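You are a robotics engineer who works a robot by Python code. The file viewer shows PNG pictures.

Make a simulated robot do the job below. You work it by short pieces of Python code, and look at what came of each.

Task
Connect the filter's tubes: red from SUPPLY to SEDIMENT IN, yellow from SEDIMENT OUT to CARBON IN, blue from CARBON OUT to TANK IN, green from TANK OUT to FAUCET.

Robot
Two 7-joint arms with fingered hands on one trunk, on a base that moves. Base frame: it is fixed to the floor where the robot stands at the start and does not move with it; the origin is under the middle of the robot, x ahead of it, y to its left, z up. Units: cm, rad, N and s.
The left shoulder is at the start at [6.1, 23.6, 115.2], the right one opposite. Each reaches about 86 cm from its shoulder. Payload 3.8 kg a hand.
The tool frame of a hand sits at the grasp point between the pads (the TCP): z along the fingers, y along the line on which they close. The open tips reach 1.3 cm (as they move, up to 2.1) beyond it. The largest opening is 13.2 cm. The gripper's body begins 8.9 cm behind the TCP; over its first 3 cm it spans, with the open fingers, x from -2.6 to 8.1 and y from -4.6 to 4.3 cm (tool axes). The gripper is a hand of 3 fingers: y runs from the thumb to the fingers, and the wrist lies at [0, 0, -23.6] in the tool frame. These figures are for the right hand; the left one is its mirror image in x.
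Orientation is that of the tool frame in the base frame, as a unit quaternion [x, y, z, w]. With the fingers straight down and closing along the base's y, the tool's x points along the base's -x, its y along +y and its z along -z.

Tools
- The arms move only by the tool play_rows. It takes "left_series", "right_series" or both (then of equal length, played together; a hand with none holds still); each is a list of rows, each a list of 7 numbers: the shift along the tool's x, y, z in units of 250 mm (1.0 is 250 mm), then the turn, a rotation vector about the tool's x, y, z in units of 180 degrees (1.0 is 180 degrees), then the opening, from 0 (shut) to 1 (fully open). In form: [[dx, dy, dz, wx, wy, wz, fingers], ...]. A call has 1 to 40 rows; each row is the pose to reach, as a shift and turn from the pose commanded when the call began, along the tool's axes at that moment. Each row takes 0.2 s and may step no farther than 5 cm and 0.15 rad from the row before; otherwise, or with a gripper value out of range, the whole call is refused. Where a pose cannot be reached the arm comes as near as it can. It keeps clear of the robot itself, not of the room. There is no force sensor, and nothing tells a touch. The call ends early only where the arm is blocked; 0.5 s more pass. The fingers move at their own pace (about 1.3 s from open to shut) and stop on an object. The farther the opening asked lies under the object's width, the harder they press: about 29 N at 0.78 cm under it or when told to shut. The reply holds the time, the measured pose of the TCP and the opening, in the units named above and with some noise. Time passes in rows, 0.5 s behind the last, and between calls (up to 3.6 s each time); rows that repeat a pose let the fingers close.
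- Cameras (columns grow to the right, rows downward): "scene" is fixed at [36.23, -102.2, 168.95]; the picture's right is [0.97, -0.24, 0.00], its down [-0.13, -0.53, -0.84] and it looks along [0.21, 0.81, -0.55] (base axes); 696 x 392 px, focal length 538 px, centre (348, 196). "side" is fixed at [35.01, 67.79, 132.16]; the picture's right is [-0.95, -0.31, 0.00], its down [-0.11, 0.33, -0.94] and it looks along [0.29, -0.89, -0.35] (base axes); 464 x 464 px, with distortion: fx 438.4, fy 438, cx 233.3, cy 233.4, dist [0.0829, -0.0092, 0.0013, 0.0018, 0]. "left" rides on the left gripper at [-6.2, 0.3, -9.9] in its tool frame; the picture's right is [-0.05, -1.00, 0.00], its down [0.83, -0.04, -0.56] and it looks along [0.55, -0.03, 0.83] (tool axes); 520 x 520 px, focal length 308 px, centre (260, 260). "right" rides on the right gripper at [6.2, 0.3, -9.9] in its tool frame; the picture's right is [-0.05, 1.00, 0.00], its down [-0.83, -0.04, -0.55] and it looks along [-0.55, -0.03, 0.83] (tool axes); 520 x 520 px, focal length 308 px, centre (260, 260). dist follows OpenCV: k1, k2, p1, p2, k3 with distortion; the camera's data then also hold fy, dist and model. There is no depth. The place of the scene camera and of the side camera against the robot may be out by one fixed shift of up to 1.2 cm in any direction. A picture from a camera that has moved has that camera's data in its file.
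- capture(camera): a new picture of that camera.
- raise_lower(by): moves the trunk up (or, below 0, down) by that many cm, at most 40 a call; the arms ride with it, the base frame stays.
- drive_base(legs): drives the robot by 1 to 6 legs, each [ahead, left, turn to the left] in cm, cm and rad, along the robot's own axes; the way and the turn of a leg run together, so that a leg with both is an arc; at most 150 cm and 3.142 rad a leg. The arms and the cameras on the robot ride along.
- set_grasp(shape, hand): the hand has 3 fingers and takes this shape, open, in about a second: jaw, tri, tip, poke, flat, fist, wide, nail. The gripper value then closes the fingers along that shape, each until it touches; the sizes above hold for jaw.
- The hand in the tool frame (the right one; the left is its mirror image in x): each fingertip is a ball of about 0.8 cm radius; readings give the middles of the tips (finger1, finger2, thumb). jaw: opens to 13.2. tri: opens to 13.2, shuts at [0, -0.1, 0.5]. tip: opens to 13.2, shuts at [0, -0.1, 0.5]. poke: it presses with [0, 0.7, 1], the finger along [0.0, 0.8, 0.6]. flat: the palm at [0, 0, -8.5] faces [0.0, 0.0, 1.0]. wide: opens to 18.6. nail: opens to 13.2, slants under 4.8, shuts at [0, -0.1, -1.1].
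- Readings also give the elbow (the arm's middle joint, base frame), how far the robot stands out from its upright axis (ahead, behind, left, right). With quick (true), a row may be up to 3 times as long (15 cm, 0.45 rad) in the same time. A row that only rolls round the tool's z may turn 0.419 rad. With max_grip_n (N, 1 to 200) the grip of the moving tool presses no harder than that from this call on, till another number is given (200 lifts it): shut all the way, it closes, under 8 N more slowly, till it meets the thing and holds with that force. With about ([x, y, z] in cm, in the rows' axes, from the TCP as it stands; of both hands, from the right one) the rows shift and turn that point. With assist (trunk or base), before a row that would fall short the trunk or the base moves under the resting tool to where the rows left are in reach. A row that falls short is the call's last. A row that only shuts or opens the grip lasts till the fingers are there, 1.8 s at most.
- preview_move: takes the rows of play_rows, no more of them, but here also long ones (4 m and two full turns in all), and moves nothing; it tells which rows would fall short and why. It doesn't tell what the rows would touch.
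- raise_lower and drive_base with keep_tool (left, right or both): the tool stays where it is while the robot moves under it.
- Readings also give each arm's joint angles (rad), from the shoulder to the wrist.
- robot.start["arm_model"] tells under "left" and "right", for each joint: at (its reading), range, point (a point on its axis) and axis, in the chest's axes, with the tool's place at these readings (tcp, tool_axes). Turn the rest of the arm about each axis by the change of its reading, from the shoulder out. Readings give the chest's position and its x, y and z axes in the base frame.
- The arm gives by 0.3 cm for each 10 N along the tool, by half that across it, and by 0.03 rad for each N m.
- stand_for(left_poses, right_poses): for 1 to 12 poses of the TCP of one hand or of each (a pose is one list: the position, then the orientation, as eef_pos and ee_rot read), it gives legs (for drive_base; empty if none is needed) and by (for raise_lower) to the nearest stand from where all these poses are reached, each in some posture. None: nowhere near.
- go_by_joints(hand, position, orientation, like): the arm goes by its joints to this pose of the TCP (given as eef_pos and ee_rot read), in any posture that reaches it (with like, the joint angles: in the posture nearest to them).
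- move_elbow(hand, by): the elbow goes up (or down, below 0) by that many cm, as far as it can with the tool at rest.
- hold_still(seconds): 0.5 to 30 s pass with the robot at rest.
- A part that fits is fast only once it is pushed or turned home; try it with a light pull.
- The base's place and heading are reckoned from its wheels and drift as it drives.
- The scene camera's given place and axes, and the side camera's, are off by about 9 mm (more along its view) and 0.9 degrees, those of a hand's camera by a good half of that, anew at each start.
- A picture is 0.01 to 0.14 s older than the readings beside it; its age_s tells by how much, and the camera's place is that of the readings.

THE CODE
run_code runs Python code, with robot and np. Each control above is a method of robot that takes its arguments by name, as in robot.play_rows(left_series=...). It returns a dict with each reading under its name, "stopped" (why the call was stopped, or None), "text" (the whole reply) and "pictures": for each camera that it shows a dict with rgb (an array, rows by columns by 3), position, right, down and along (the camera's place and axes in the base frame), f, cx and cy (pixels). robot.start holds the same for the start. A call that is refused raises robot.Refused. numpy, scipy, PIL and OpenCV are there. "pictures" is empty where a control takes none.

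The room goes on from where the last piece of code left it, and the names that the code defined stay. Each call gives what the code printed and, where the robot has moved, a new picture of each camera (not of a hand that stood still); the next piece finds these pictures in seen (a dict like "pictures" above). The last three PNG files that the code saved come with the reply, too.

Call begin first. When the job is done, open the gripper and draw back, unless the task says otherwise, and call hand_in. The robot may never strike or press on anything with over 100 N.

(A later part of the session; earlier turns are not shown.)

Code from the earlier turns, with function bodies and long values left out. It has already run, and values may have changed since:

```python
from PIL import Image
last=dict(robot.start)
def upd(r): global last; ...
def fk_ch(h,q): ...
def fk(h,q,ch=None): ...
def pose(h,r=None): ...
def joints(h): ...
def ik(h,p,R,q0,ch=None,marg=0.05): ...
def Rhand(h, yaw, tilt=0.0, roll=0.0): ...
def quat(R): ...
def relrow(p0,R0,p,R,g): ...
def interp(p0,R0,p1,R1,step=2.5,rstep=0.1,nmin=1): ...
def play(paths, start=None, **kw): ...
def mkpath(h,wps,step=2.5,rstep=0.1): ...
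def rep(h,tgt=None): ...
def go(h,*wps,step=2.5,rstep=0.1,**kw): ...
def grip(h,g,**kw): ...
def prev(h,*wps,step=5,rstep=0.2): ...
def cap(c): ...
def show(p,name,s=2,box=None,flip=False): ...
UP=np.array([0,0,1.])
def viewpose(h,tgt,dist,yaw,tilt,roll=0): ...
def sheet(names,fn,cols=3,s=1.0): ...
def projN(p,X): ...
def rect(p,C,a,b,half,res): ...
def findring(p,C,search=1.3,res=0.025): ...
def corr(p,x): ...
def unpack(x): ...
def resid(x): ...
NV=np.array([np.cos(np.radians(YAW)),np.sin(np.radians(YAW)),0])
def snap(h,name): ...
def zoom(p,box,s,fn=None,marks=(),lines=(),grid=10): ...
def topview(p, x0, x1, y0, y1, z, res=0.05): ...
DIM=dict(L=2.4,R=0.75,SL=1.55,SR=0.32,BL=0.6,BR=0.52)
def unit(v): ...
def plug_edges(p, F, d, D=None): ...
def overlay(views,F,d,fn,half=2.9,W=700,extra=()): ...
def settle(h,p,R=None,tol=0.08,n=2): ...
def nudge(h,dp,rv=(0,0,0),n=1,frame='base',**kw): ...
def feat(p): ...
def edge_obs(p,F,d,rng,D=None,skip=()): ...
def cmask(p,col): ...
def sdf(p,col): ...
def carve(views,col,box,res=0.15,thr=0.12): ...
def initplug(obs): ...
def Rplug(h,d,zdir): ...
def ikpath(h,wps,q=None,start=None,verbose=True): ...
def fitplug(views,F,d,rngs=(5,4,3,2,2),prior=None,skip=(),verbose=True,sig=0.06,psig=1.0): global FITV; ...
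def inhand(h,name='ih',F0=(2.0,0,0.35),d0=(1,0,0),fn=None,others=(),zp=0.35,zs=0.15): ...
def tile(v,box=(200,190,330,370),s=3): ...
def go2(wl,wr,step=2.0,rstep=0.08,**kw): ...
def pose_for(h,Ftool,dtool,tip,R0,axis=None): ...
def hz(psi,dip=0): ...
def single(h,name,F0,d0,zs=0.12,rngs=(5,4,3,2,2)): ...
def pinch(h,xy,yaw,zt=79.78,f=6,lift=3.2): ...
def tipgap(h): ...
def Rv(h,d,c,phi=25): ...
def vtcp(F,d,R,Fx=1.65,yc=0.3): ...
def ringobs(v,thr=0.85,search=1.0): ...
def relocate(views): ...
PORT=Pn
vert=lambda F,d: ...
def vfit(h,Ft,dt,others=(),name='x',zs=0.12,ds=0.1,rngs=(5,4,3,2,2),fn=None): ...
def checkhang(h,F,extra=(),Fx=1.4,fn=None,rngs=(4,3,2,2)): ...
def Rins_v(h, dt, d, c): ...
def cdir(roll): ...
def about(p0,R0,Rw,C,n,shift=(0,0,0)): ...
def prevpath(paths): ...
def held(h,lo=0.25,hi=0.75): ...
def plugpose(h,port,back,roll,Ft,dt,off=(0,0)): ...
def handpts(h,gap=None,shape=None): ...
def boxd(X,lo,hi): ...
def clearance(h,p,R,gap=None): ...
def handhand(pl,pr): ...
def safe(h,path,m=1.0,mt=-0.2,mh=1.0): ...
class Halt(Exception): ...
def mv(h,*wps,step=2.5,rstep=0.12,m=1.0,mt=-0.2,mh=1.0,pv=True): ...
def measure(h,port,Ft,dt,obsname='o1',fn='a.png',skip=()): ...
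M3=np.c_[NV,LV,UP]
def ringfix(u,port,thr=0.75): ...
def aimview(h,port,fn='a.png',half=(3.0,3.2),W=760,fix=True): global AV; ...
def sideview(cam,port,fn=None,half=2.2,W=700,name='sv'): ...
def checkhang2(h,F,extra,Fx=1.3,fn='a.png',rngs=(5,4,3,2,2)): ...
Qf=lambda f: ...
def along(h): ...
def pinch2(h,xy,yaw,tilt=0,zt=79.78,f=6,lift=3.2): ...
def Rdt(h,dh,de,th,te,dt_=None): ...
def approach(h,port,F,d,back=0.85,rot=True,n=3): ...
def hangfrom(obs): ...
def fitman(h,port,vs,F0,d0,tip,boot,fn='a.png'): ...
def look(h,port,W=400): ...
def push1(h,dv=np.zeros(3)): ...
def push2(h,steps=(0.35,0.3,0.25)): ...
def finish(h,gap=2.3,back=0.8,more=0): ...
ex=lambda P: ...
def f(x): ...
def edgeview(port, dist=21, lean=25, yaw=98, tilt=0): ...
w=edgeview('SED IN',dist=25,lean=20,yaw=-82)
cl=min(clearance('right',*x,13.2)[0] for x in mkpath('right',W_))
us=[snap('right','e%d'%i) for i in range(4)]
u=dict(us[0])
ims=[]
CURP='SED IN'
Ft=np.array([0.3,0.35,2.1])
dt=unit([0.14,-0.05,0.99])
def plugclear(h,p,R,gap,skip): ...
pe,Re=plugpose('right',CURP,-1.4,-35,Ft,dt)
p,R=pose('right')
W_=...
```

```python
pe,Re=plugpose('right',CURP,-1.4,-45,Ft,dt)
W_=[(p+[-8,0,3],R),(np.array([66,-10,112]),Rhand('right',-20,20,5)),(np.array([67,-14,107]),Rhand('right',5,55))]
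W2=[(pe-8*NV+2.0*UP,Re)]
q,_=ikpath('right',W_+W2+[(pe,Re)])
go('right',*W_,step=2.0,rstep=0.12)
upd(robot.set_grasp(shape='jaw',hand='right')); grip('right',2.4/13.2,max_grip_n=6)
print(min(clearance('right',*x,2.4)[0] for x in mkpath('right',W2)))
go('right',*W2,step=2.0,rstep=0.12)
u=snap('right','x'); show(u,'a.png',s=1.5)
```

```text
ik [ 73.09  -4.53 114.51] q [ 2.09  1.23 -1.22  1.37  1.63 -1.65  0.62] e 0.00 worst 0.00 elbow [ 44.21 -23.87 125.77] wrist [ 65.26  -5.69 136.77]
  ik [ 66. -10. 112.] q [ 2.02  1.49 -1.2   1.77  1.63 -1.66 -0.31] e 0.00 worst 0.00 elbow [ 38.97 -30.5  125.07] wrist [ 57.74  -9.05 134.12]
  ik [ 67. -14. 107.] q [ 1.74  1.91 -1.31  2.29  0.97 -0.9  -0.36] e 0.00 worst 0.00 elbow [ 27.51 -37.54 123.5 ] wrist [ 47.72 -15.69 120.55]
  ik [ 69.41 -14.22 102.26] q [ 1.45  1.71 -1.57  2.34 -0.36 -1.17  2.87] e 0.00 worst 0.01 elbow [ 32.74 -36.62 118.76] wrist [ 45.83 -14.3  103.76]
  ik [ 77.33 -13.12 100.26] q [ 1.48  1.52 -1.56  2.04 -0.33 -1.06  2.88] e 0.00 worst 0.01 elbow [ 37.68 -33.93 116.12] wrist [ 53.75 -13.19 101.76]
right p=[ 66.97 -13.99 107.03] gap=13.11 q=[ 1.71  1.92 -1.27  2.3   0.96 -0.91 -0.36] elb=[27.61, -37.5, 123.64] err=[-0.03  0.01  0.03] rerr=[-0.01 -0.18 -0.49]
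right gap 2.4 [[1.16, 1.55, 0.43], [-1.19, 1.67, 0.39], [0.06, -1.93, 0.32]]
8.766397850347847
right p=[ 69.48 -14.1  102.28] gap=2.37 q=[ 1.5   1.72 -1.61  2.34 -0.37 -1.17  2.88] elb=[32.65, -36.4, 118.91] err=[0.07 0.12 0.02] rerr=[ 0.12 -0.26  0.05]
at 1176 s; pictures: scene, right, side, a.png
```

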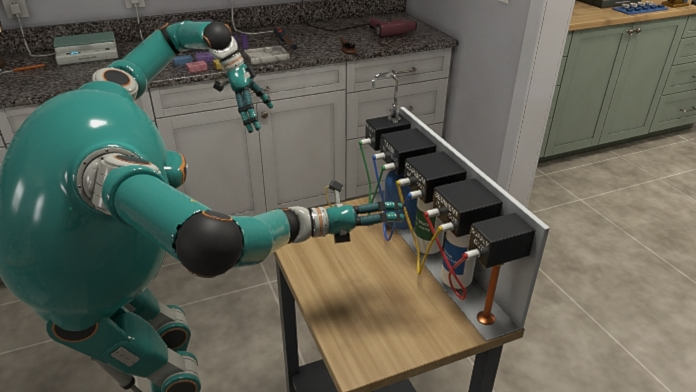

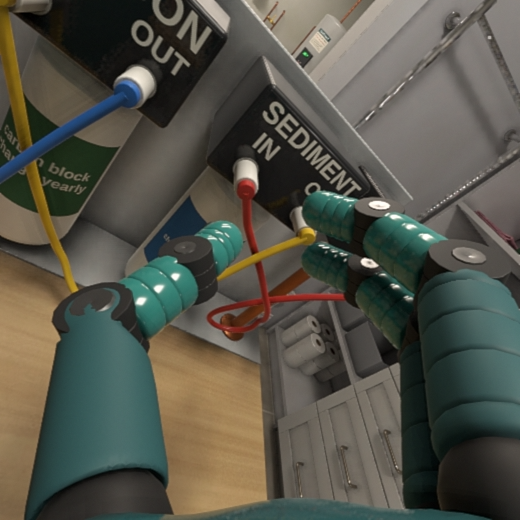

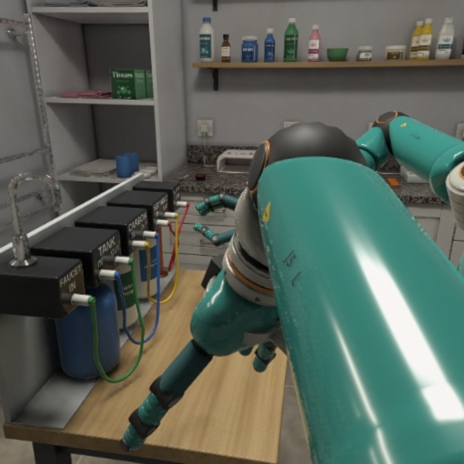

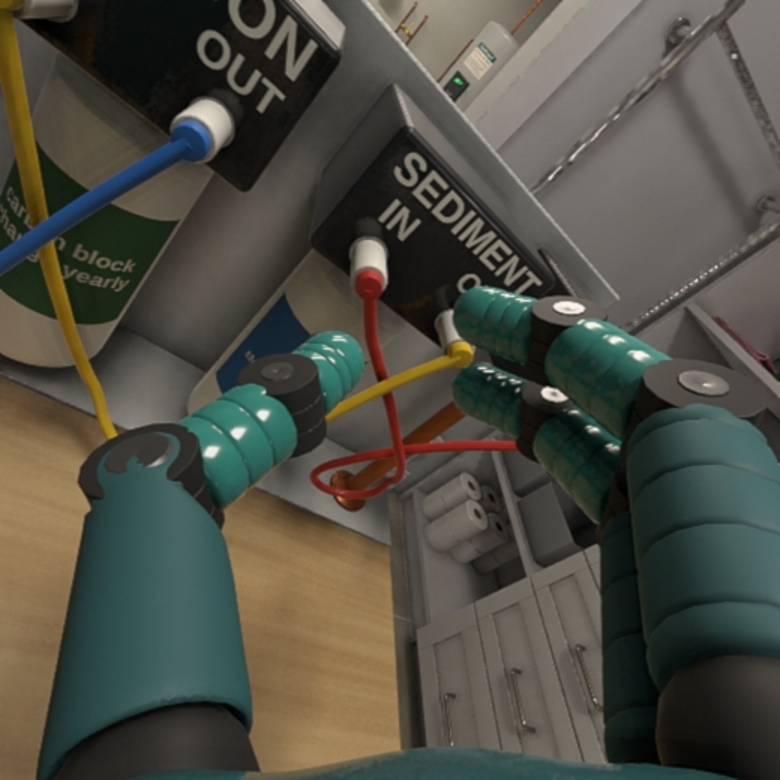

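```python
Fs=np.array([79.46,-13.2,100.6])
pe=Fs-Re@Ft
go('right',(pe-2.6*NV,Re),step=1.0)
def plugin(h,Fs,fn='a.png'):
    u=snap(h,'x'); p,R=pose(h)
    F,d=fitplug([u],Fs,NV,rngs=(5,4,3,2,2),sig=[0.01],psig=0.3,prior=lambda F,d:list((d-NV)/0.03)+[(F-Fs)@NV/0.05],skip=())
    overlay(FITV,F,d,fn,half=3.6,W=700,extra=[p+R@np.array(t) for t in last[h+'_fingertips']])
    print('F-Fs',(F-Fs)@M3,'in tool',R.T@(F-p),R.T@d); return F
F=plugin('right',Fs)
```

```text
right p=[ 74.53 -13.61 100.37] gap=2.37 q=[ 1.5   1.57 -1.62  2.13 -0.38 -1.11  2.91] elb=[36.23, -34.49, 116.95] err=[-0.23 -0.07  0.1 ] rerr=[-0.08 -0.34  0.27]
fit F [ 79.46 -13.25 100.69] yaw 6.5 pitch -0.4 n [33] med px 0.24 off [-0. -0.]
F-Fs [-0.   -0.05  0.09] in tool [0.65 0.2  4.91] [ 0.11 -0.04  0.99]
at 1178 s; pictures: scene, right, side, a.png
```

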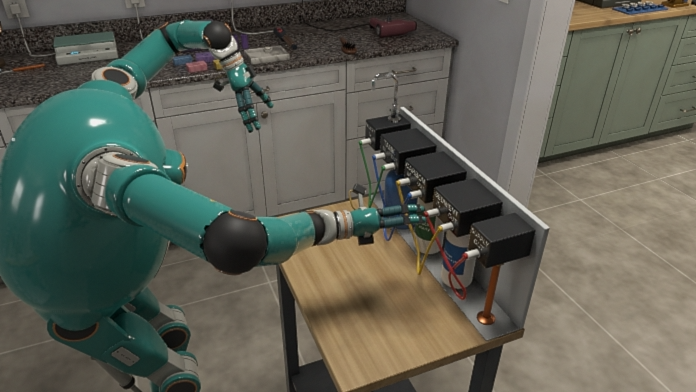

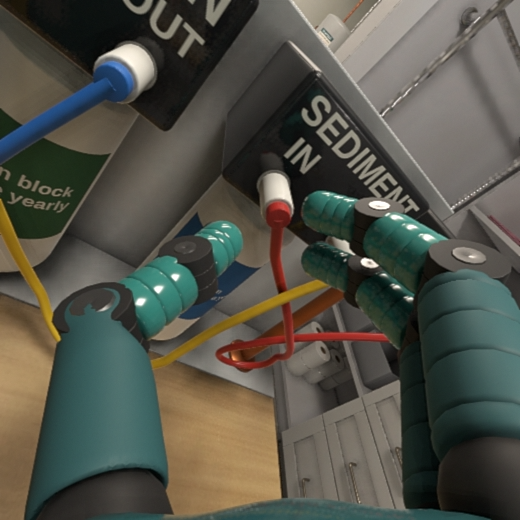

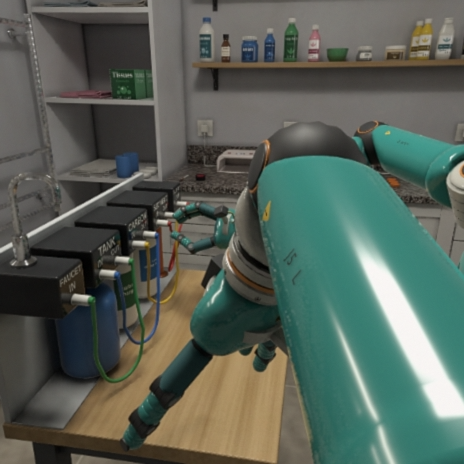

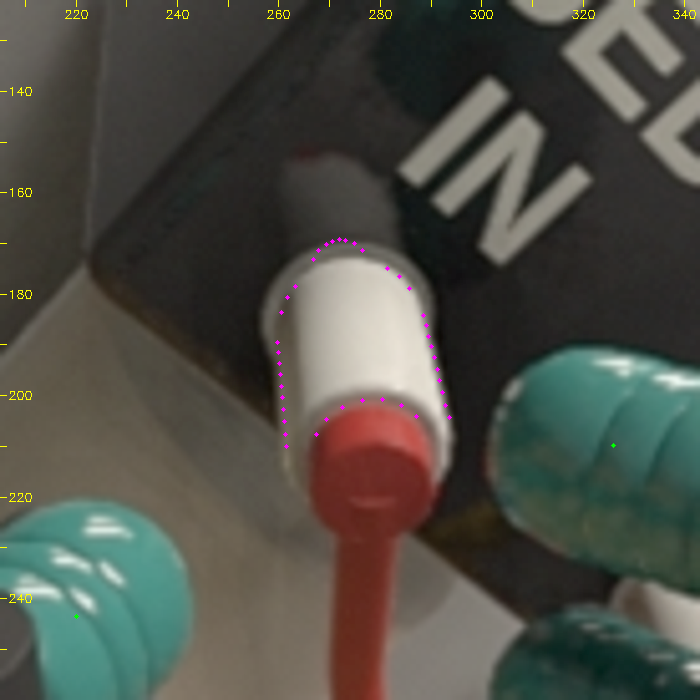

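```python
def own(h,W=400):
    v=snap(h,'x'); box=(230,175,330,275) if h=='right' else (210,190,310,290)
    b=zoom(v,box,W/100+1e-6)[:W,:W]; return np.clip(255*(b/255.)**0.7,0,255).astype(np.uint8)
nudge('right',2.7*NV,n=4); ims=[own('right',500)]
grip('right',0,max_grip_n=6); ims.append(own('right',500)); print(along('right'))
Image.fromarray(np.hstack(ims)).save('a.png')
```

```text
right moved [ 2.87  0.51 -0.27] now [ 77.4 -13.1 100.1] gap 2.37
right gap 0.4 [[1.15, 1.25, 0.62], [-1.27, 1.01, 0.54], [-0.07, -1.06, 0.4]]
-2.4242186079263965
at 1181 s; pictures: scene, right, side, a.png
```

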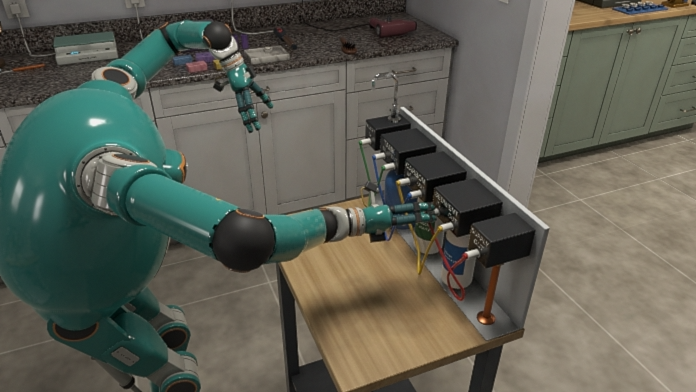

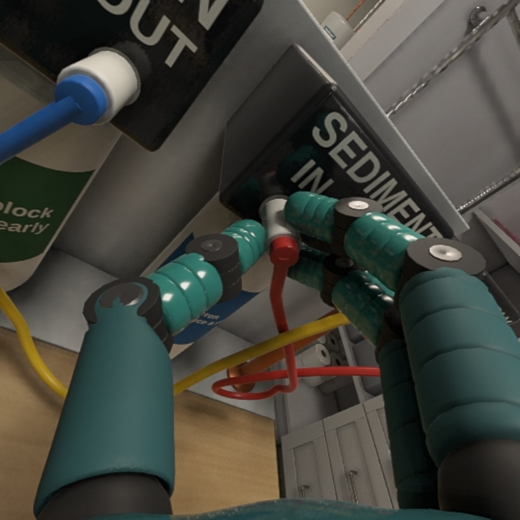

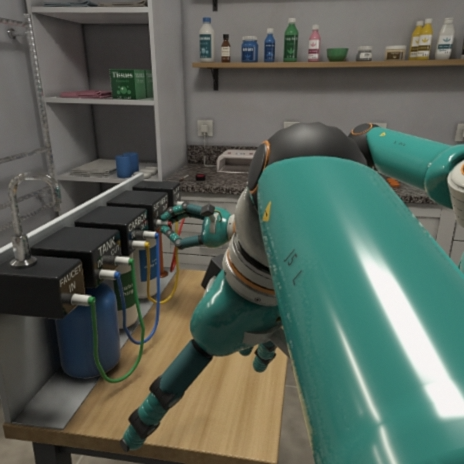

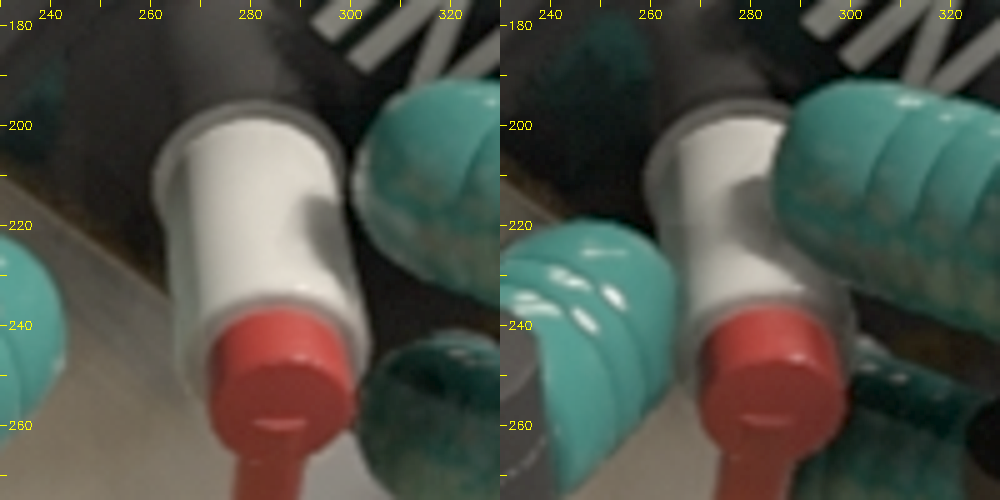

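```python
grip('right',0,max_grip_n=16); ims=[own('right')]; print(along('right'))
for s_ in (0.3,0.25,0.25):
    nudge('right',s_*NV,n=1); print(along('right'),last['right_fingertips']); ims.append(own('right'))
Image.fromarray(np.hstack(ims)).save('a.png')
```

```text
right gap 0.47 [[1.21, 1.15, 0.53], [-1.21, 0.84, 0.34], [-0.02, -1.08, 0.24]]
-2.3705503124334775
right moved [ 0.1  -0.03  0.03] now [ 77.38 -13.28 100.11] gap 0.52
-2.2756598470309624 [[1.21, 1.15, 0.53], [-1.21, 0.84, 0.34], [0.0, -0.91, 0.28]]
right moved [ 0.04 -0.01  0.  ] now [ 77.42 -13.29 100.11] gap 0.58
-2.23742708030143 [[1.21, 1.15, 0.53], [-1.21, 0.84, 0.34], [0.0, -0.91, 0.28]]
right moved [0.01 0.01 0.06] now [ 77.43 -13.28 100.17] gap 0.61
-2.2261402600658036 [[1.21, 1.15, 0.53], [-1.18, 0.72, 0.4], [0.0, -0.91, 0.28]]
at 1183 s; pictures: scene, side, a.png
```

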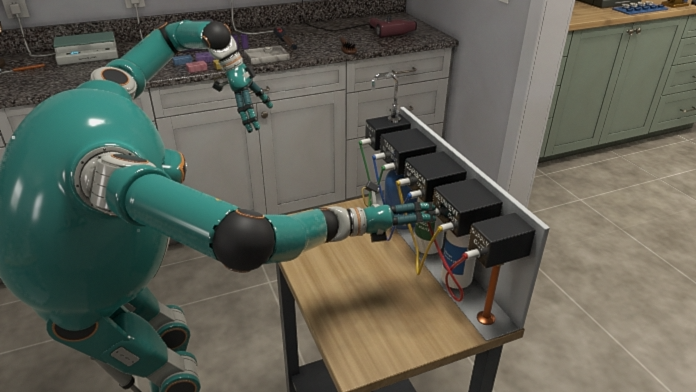

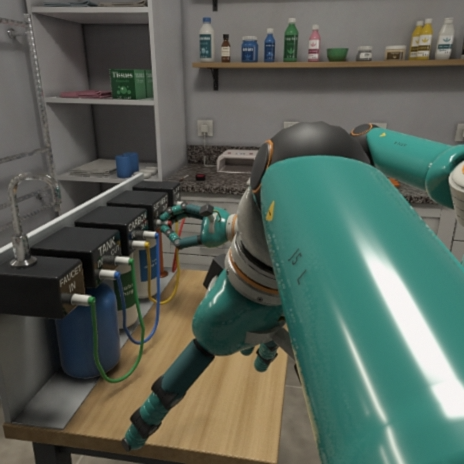

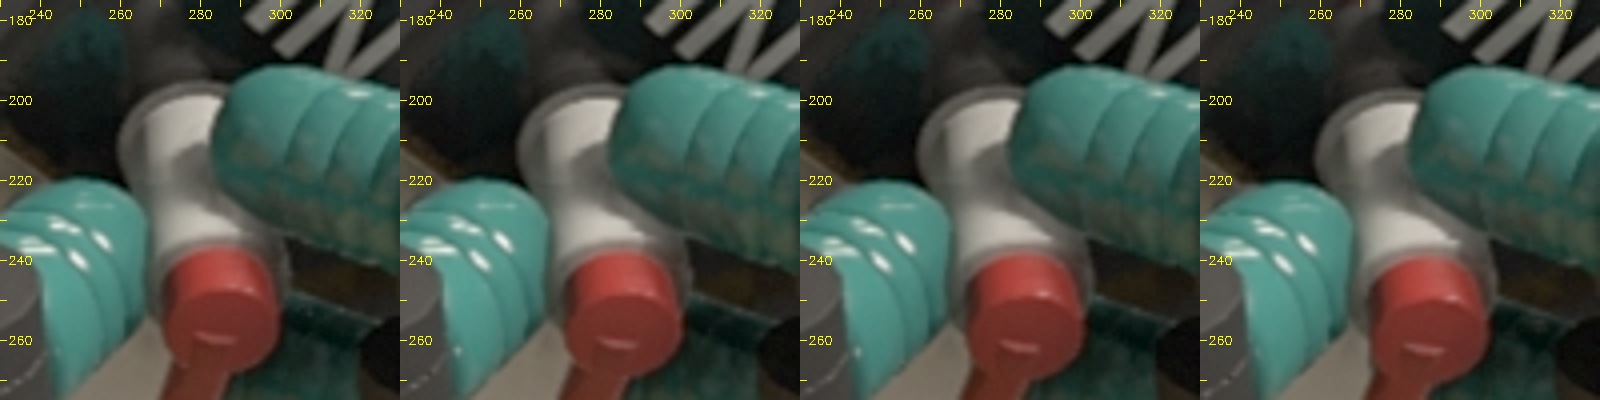

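```python
ims=[]
nudge('right',-0.8*NV,n=1); print(along('right')); ims.append(own('right'))
nudge('right',-0.4*NV,n=1); print(along('right')); ims.append(own('right'))
nudge('right',0.35*NV,n=1); print(along('right'))
grip('right',2.4/13.2,max_grip_n=6); ims.append(own('right'))
p,R=pose('right'); go('right',(p-2.5*NV+0.3*UP,R),(p-8*NV+2.0*UP,R),step=1.2); ims.append(own('right'))
Image.fromarray(np.hstack(ims)).save('a.png')
```

```text
right moved [-0.03 -0.01  0.11] now [ 77.4  -13.29 100.28] gap 0.6
-2.257234915087485
right moved [-0.08  0.01 -0.05] now [ 77.32 -13.28 100.23] gap 0.53
-2.335083351389142
right moved [0.03 0.   0.  ] now [ 77.35 -13.28 100.23] gap 0.53
-2.3053715992100523
right gap 2.46 [[1.21, 1.98, 0.51], [-1.28, 1.95, 0.5], [0.04, -2.04, 0.36]]
right p=[ 69.31 -14.42 102.35] gap=2.43 q=[ 1.43  1.72 -1.55  2.33 -0.36 -1.16  2.87] elb=[32.27, -36.75, 118.65] err=[ 0.02 -0.09  0.17] rerr=[0. 0. 0.]
at 1189 s; pictures: scene, right, side, a.png
```

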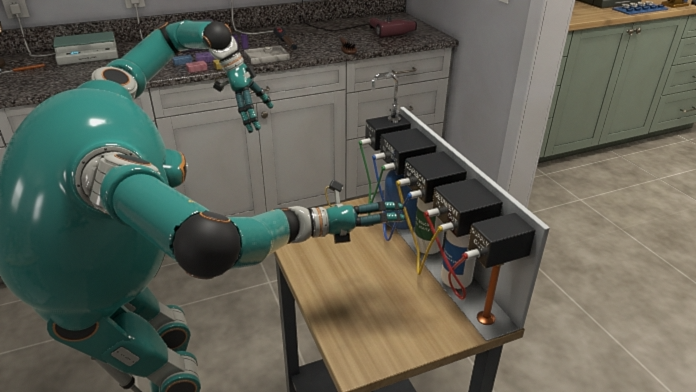

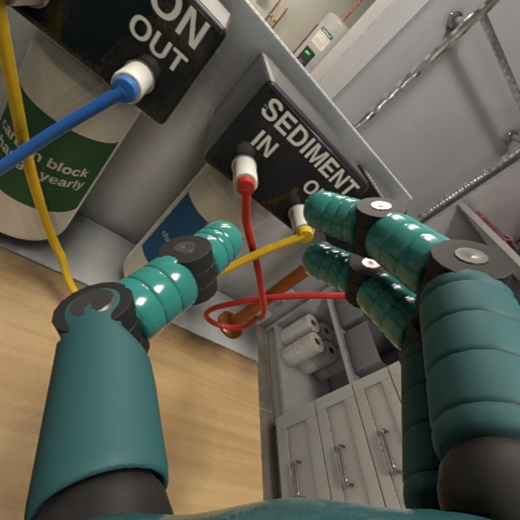

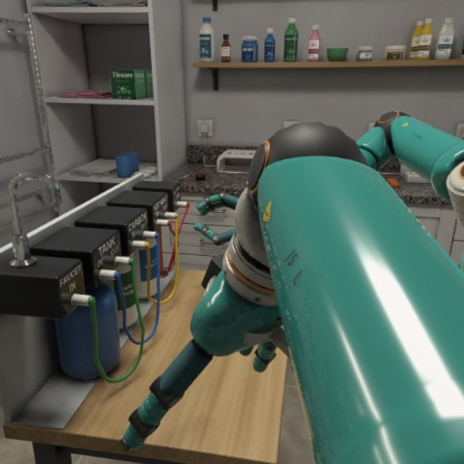

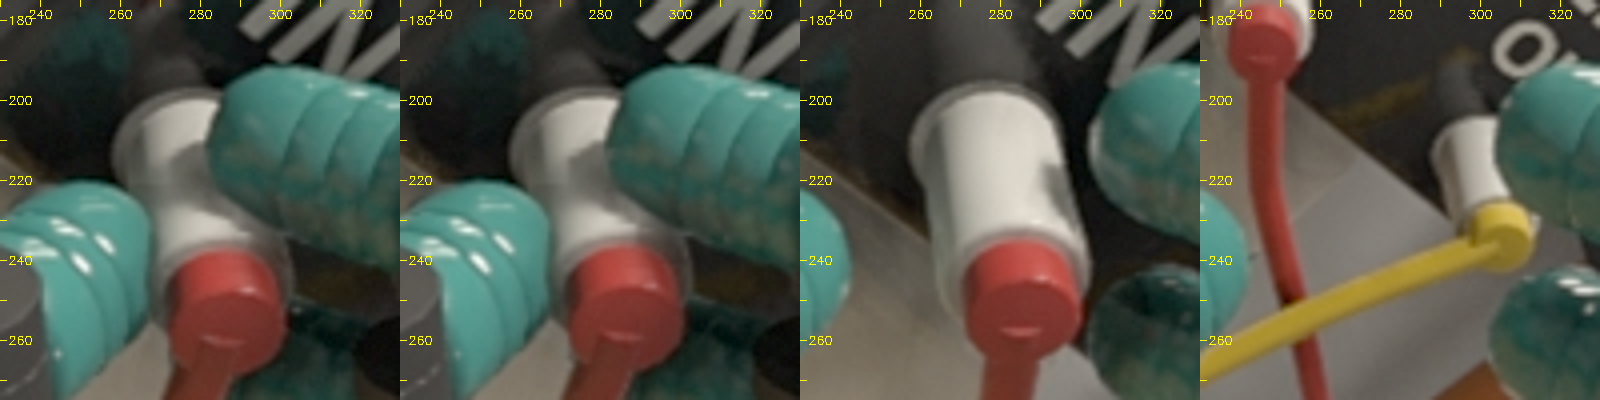

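```python
p,R=pose('right')
W_=[(np.array([66,-15,107]),Rhand('right',5,55)),(np.array([52,-16,106]),Rhand('right',10,25))]
q,w=ikpath('right',W_)
go('right',*W_,step=2.0,rstep=0.12); grip('right',1.0)
upd(robot.hold_still(seconds=5))
a=snap('right','fr'); b=snap('left','fl'); sc=robot.capture(camera='scene')['pictures']['scene']
im1=zoom(sc,(330,90,560,340),3.2,grid=0)
im2=np.array(Image.fromarray(np.asarray(a['rgb']).astype(np.uint8)).rotate(180).resize((800,800),Image.BICUBIC))
Image.fromarray(np.hstack([im1[:800],im2])).save('a.png')
print(pose('left')[0],pose('right')[0],last['left_finger_gap'],last['right_finger_gap'])
```

```text
ik [ 66. -15. 107.] q [ 1.58  1.96 -1.17  2.31  0.98 -0.87 -0.37] e 0.00 worst 0.01 elbow [ 25.9  -37.88 123.99] wrist [ 46.71 -16.69 120.55]
  ik [ 52. -16. 106.] q [ 1.71  2.13 -1.06  2.37  1.79 -1.25 -0.86] e 0.00 worst 0.01 elbow [ 20.48 -38.25 125.46] wrist [ 42.16 -17.74 127.42]
right p=[ 52.   -16.09 105.99] gap=2.43 q=[ 1.76  2.14 -1.09  2.37  1.8  -1.26 -0.87] elb=[20.13, -38.12, 125.01] err=[ 0.   -0.09 -0.01] rerr=[ 0.6  -0.    0.01]
right gap 13.05 [[1.21, 7.44, 0.55], [-1.21, 7.43, 0.47], [-0.09, -7.46, 0.38]]
[ 48.38  37.83 103.84] [ 52.02 -15.92 105.91] 13.16 13.04
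at 1201 s; pictures: scene, right, side, a.png
```

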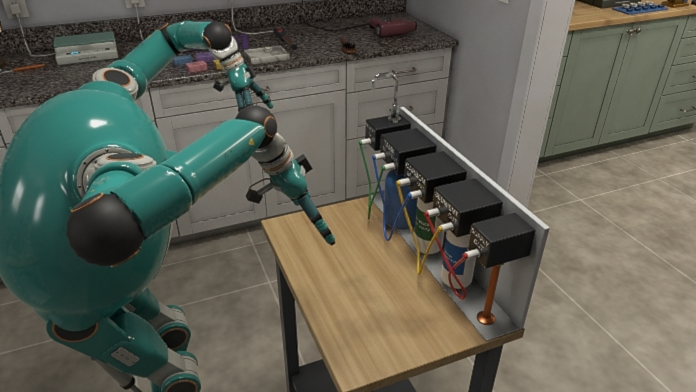

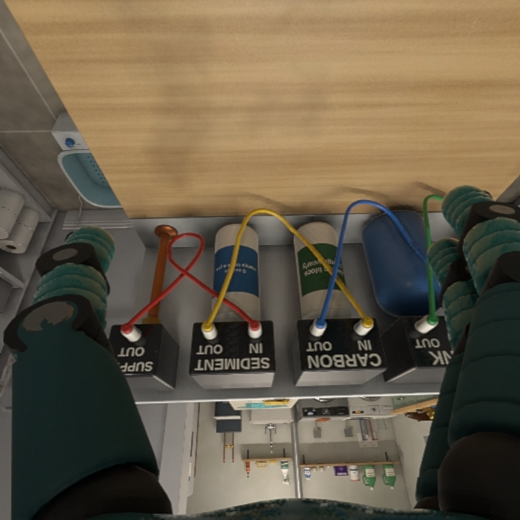

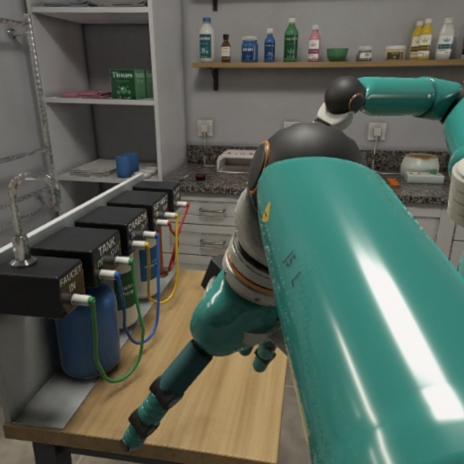

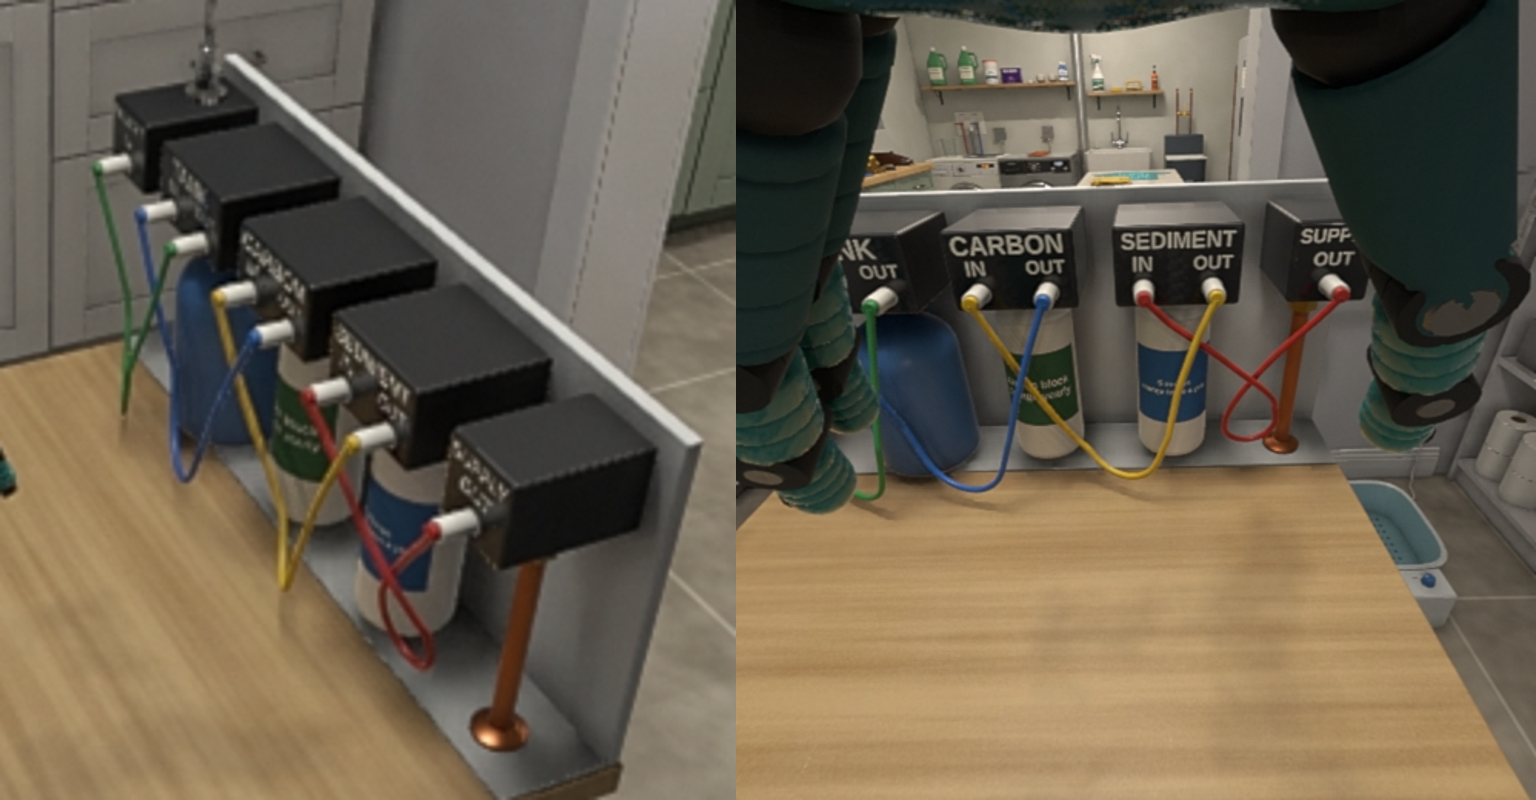

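Request:
hand_in()

```text
Handed in.
```

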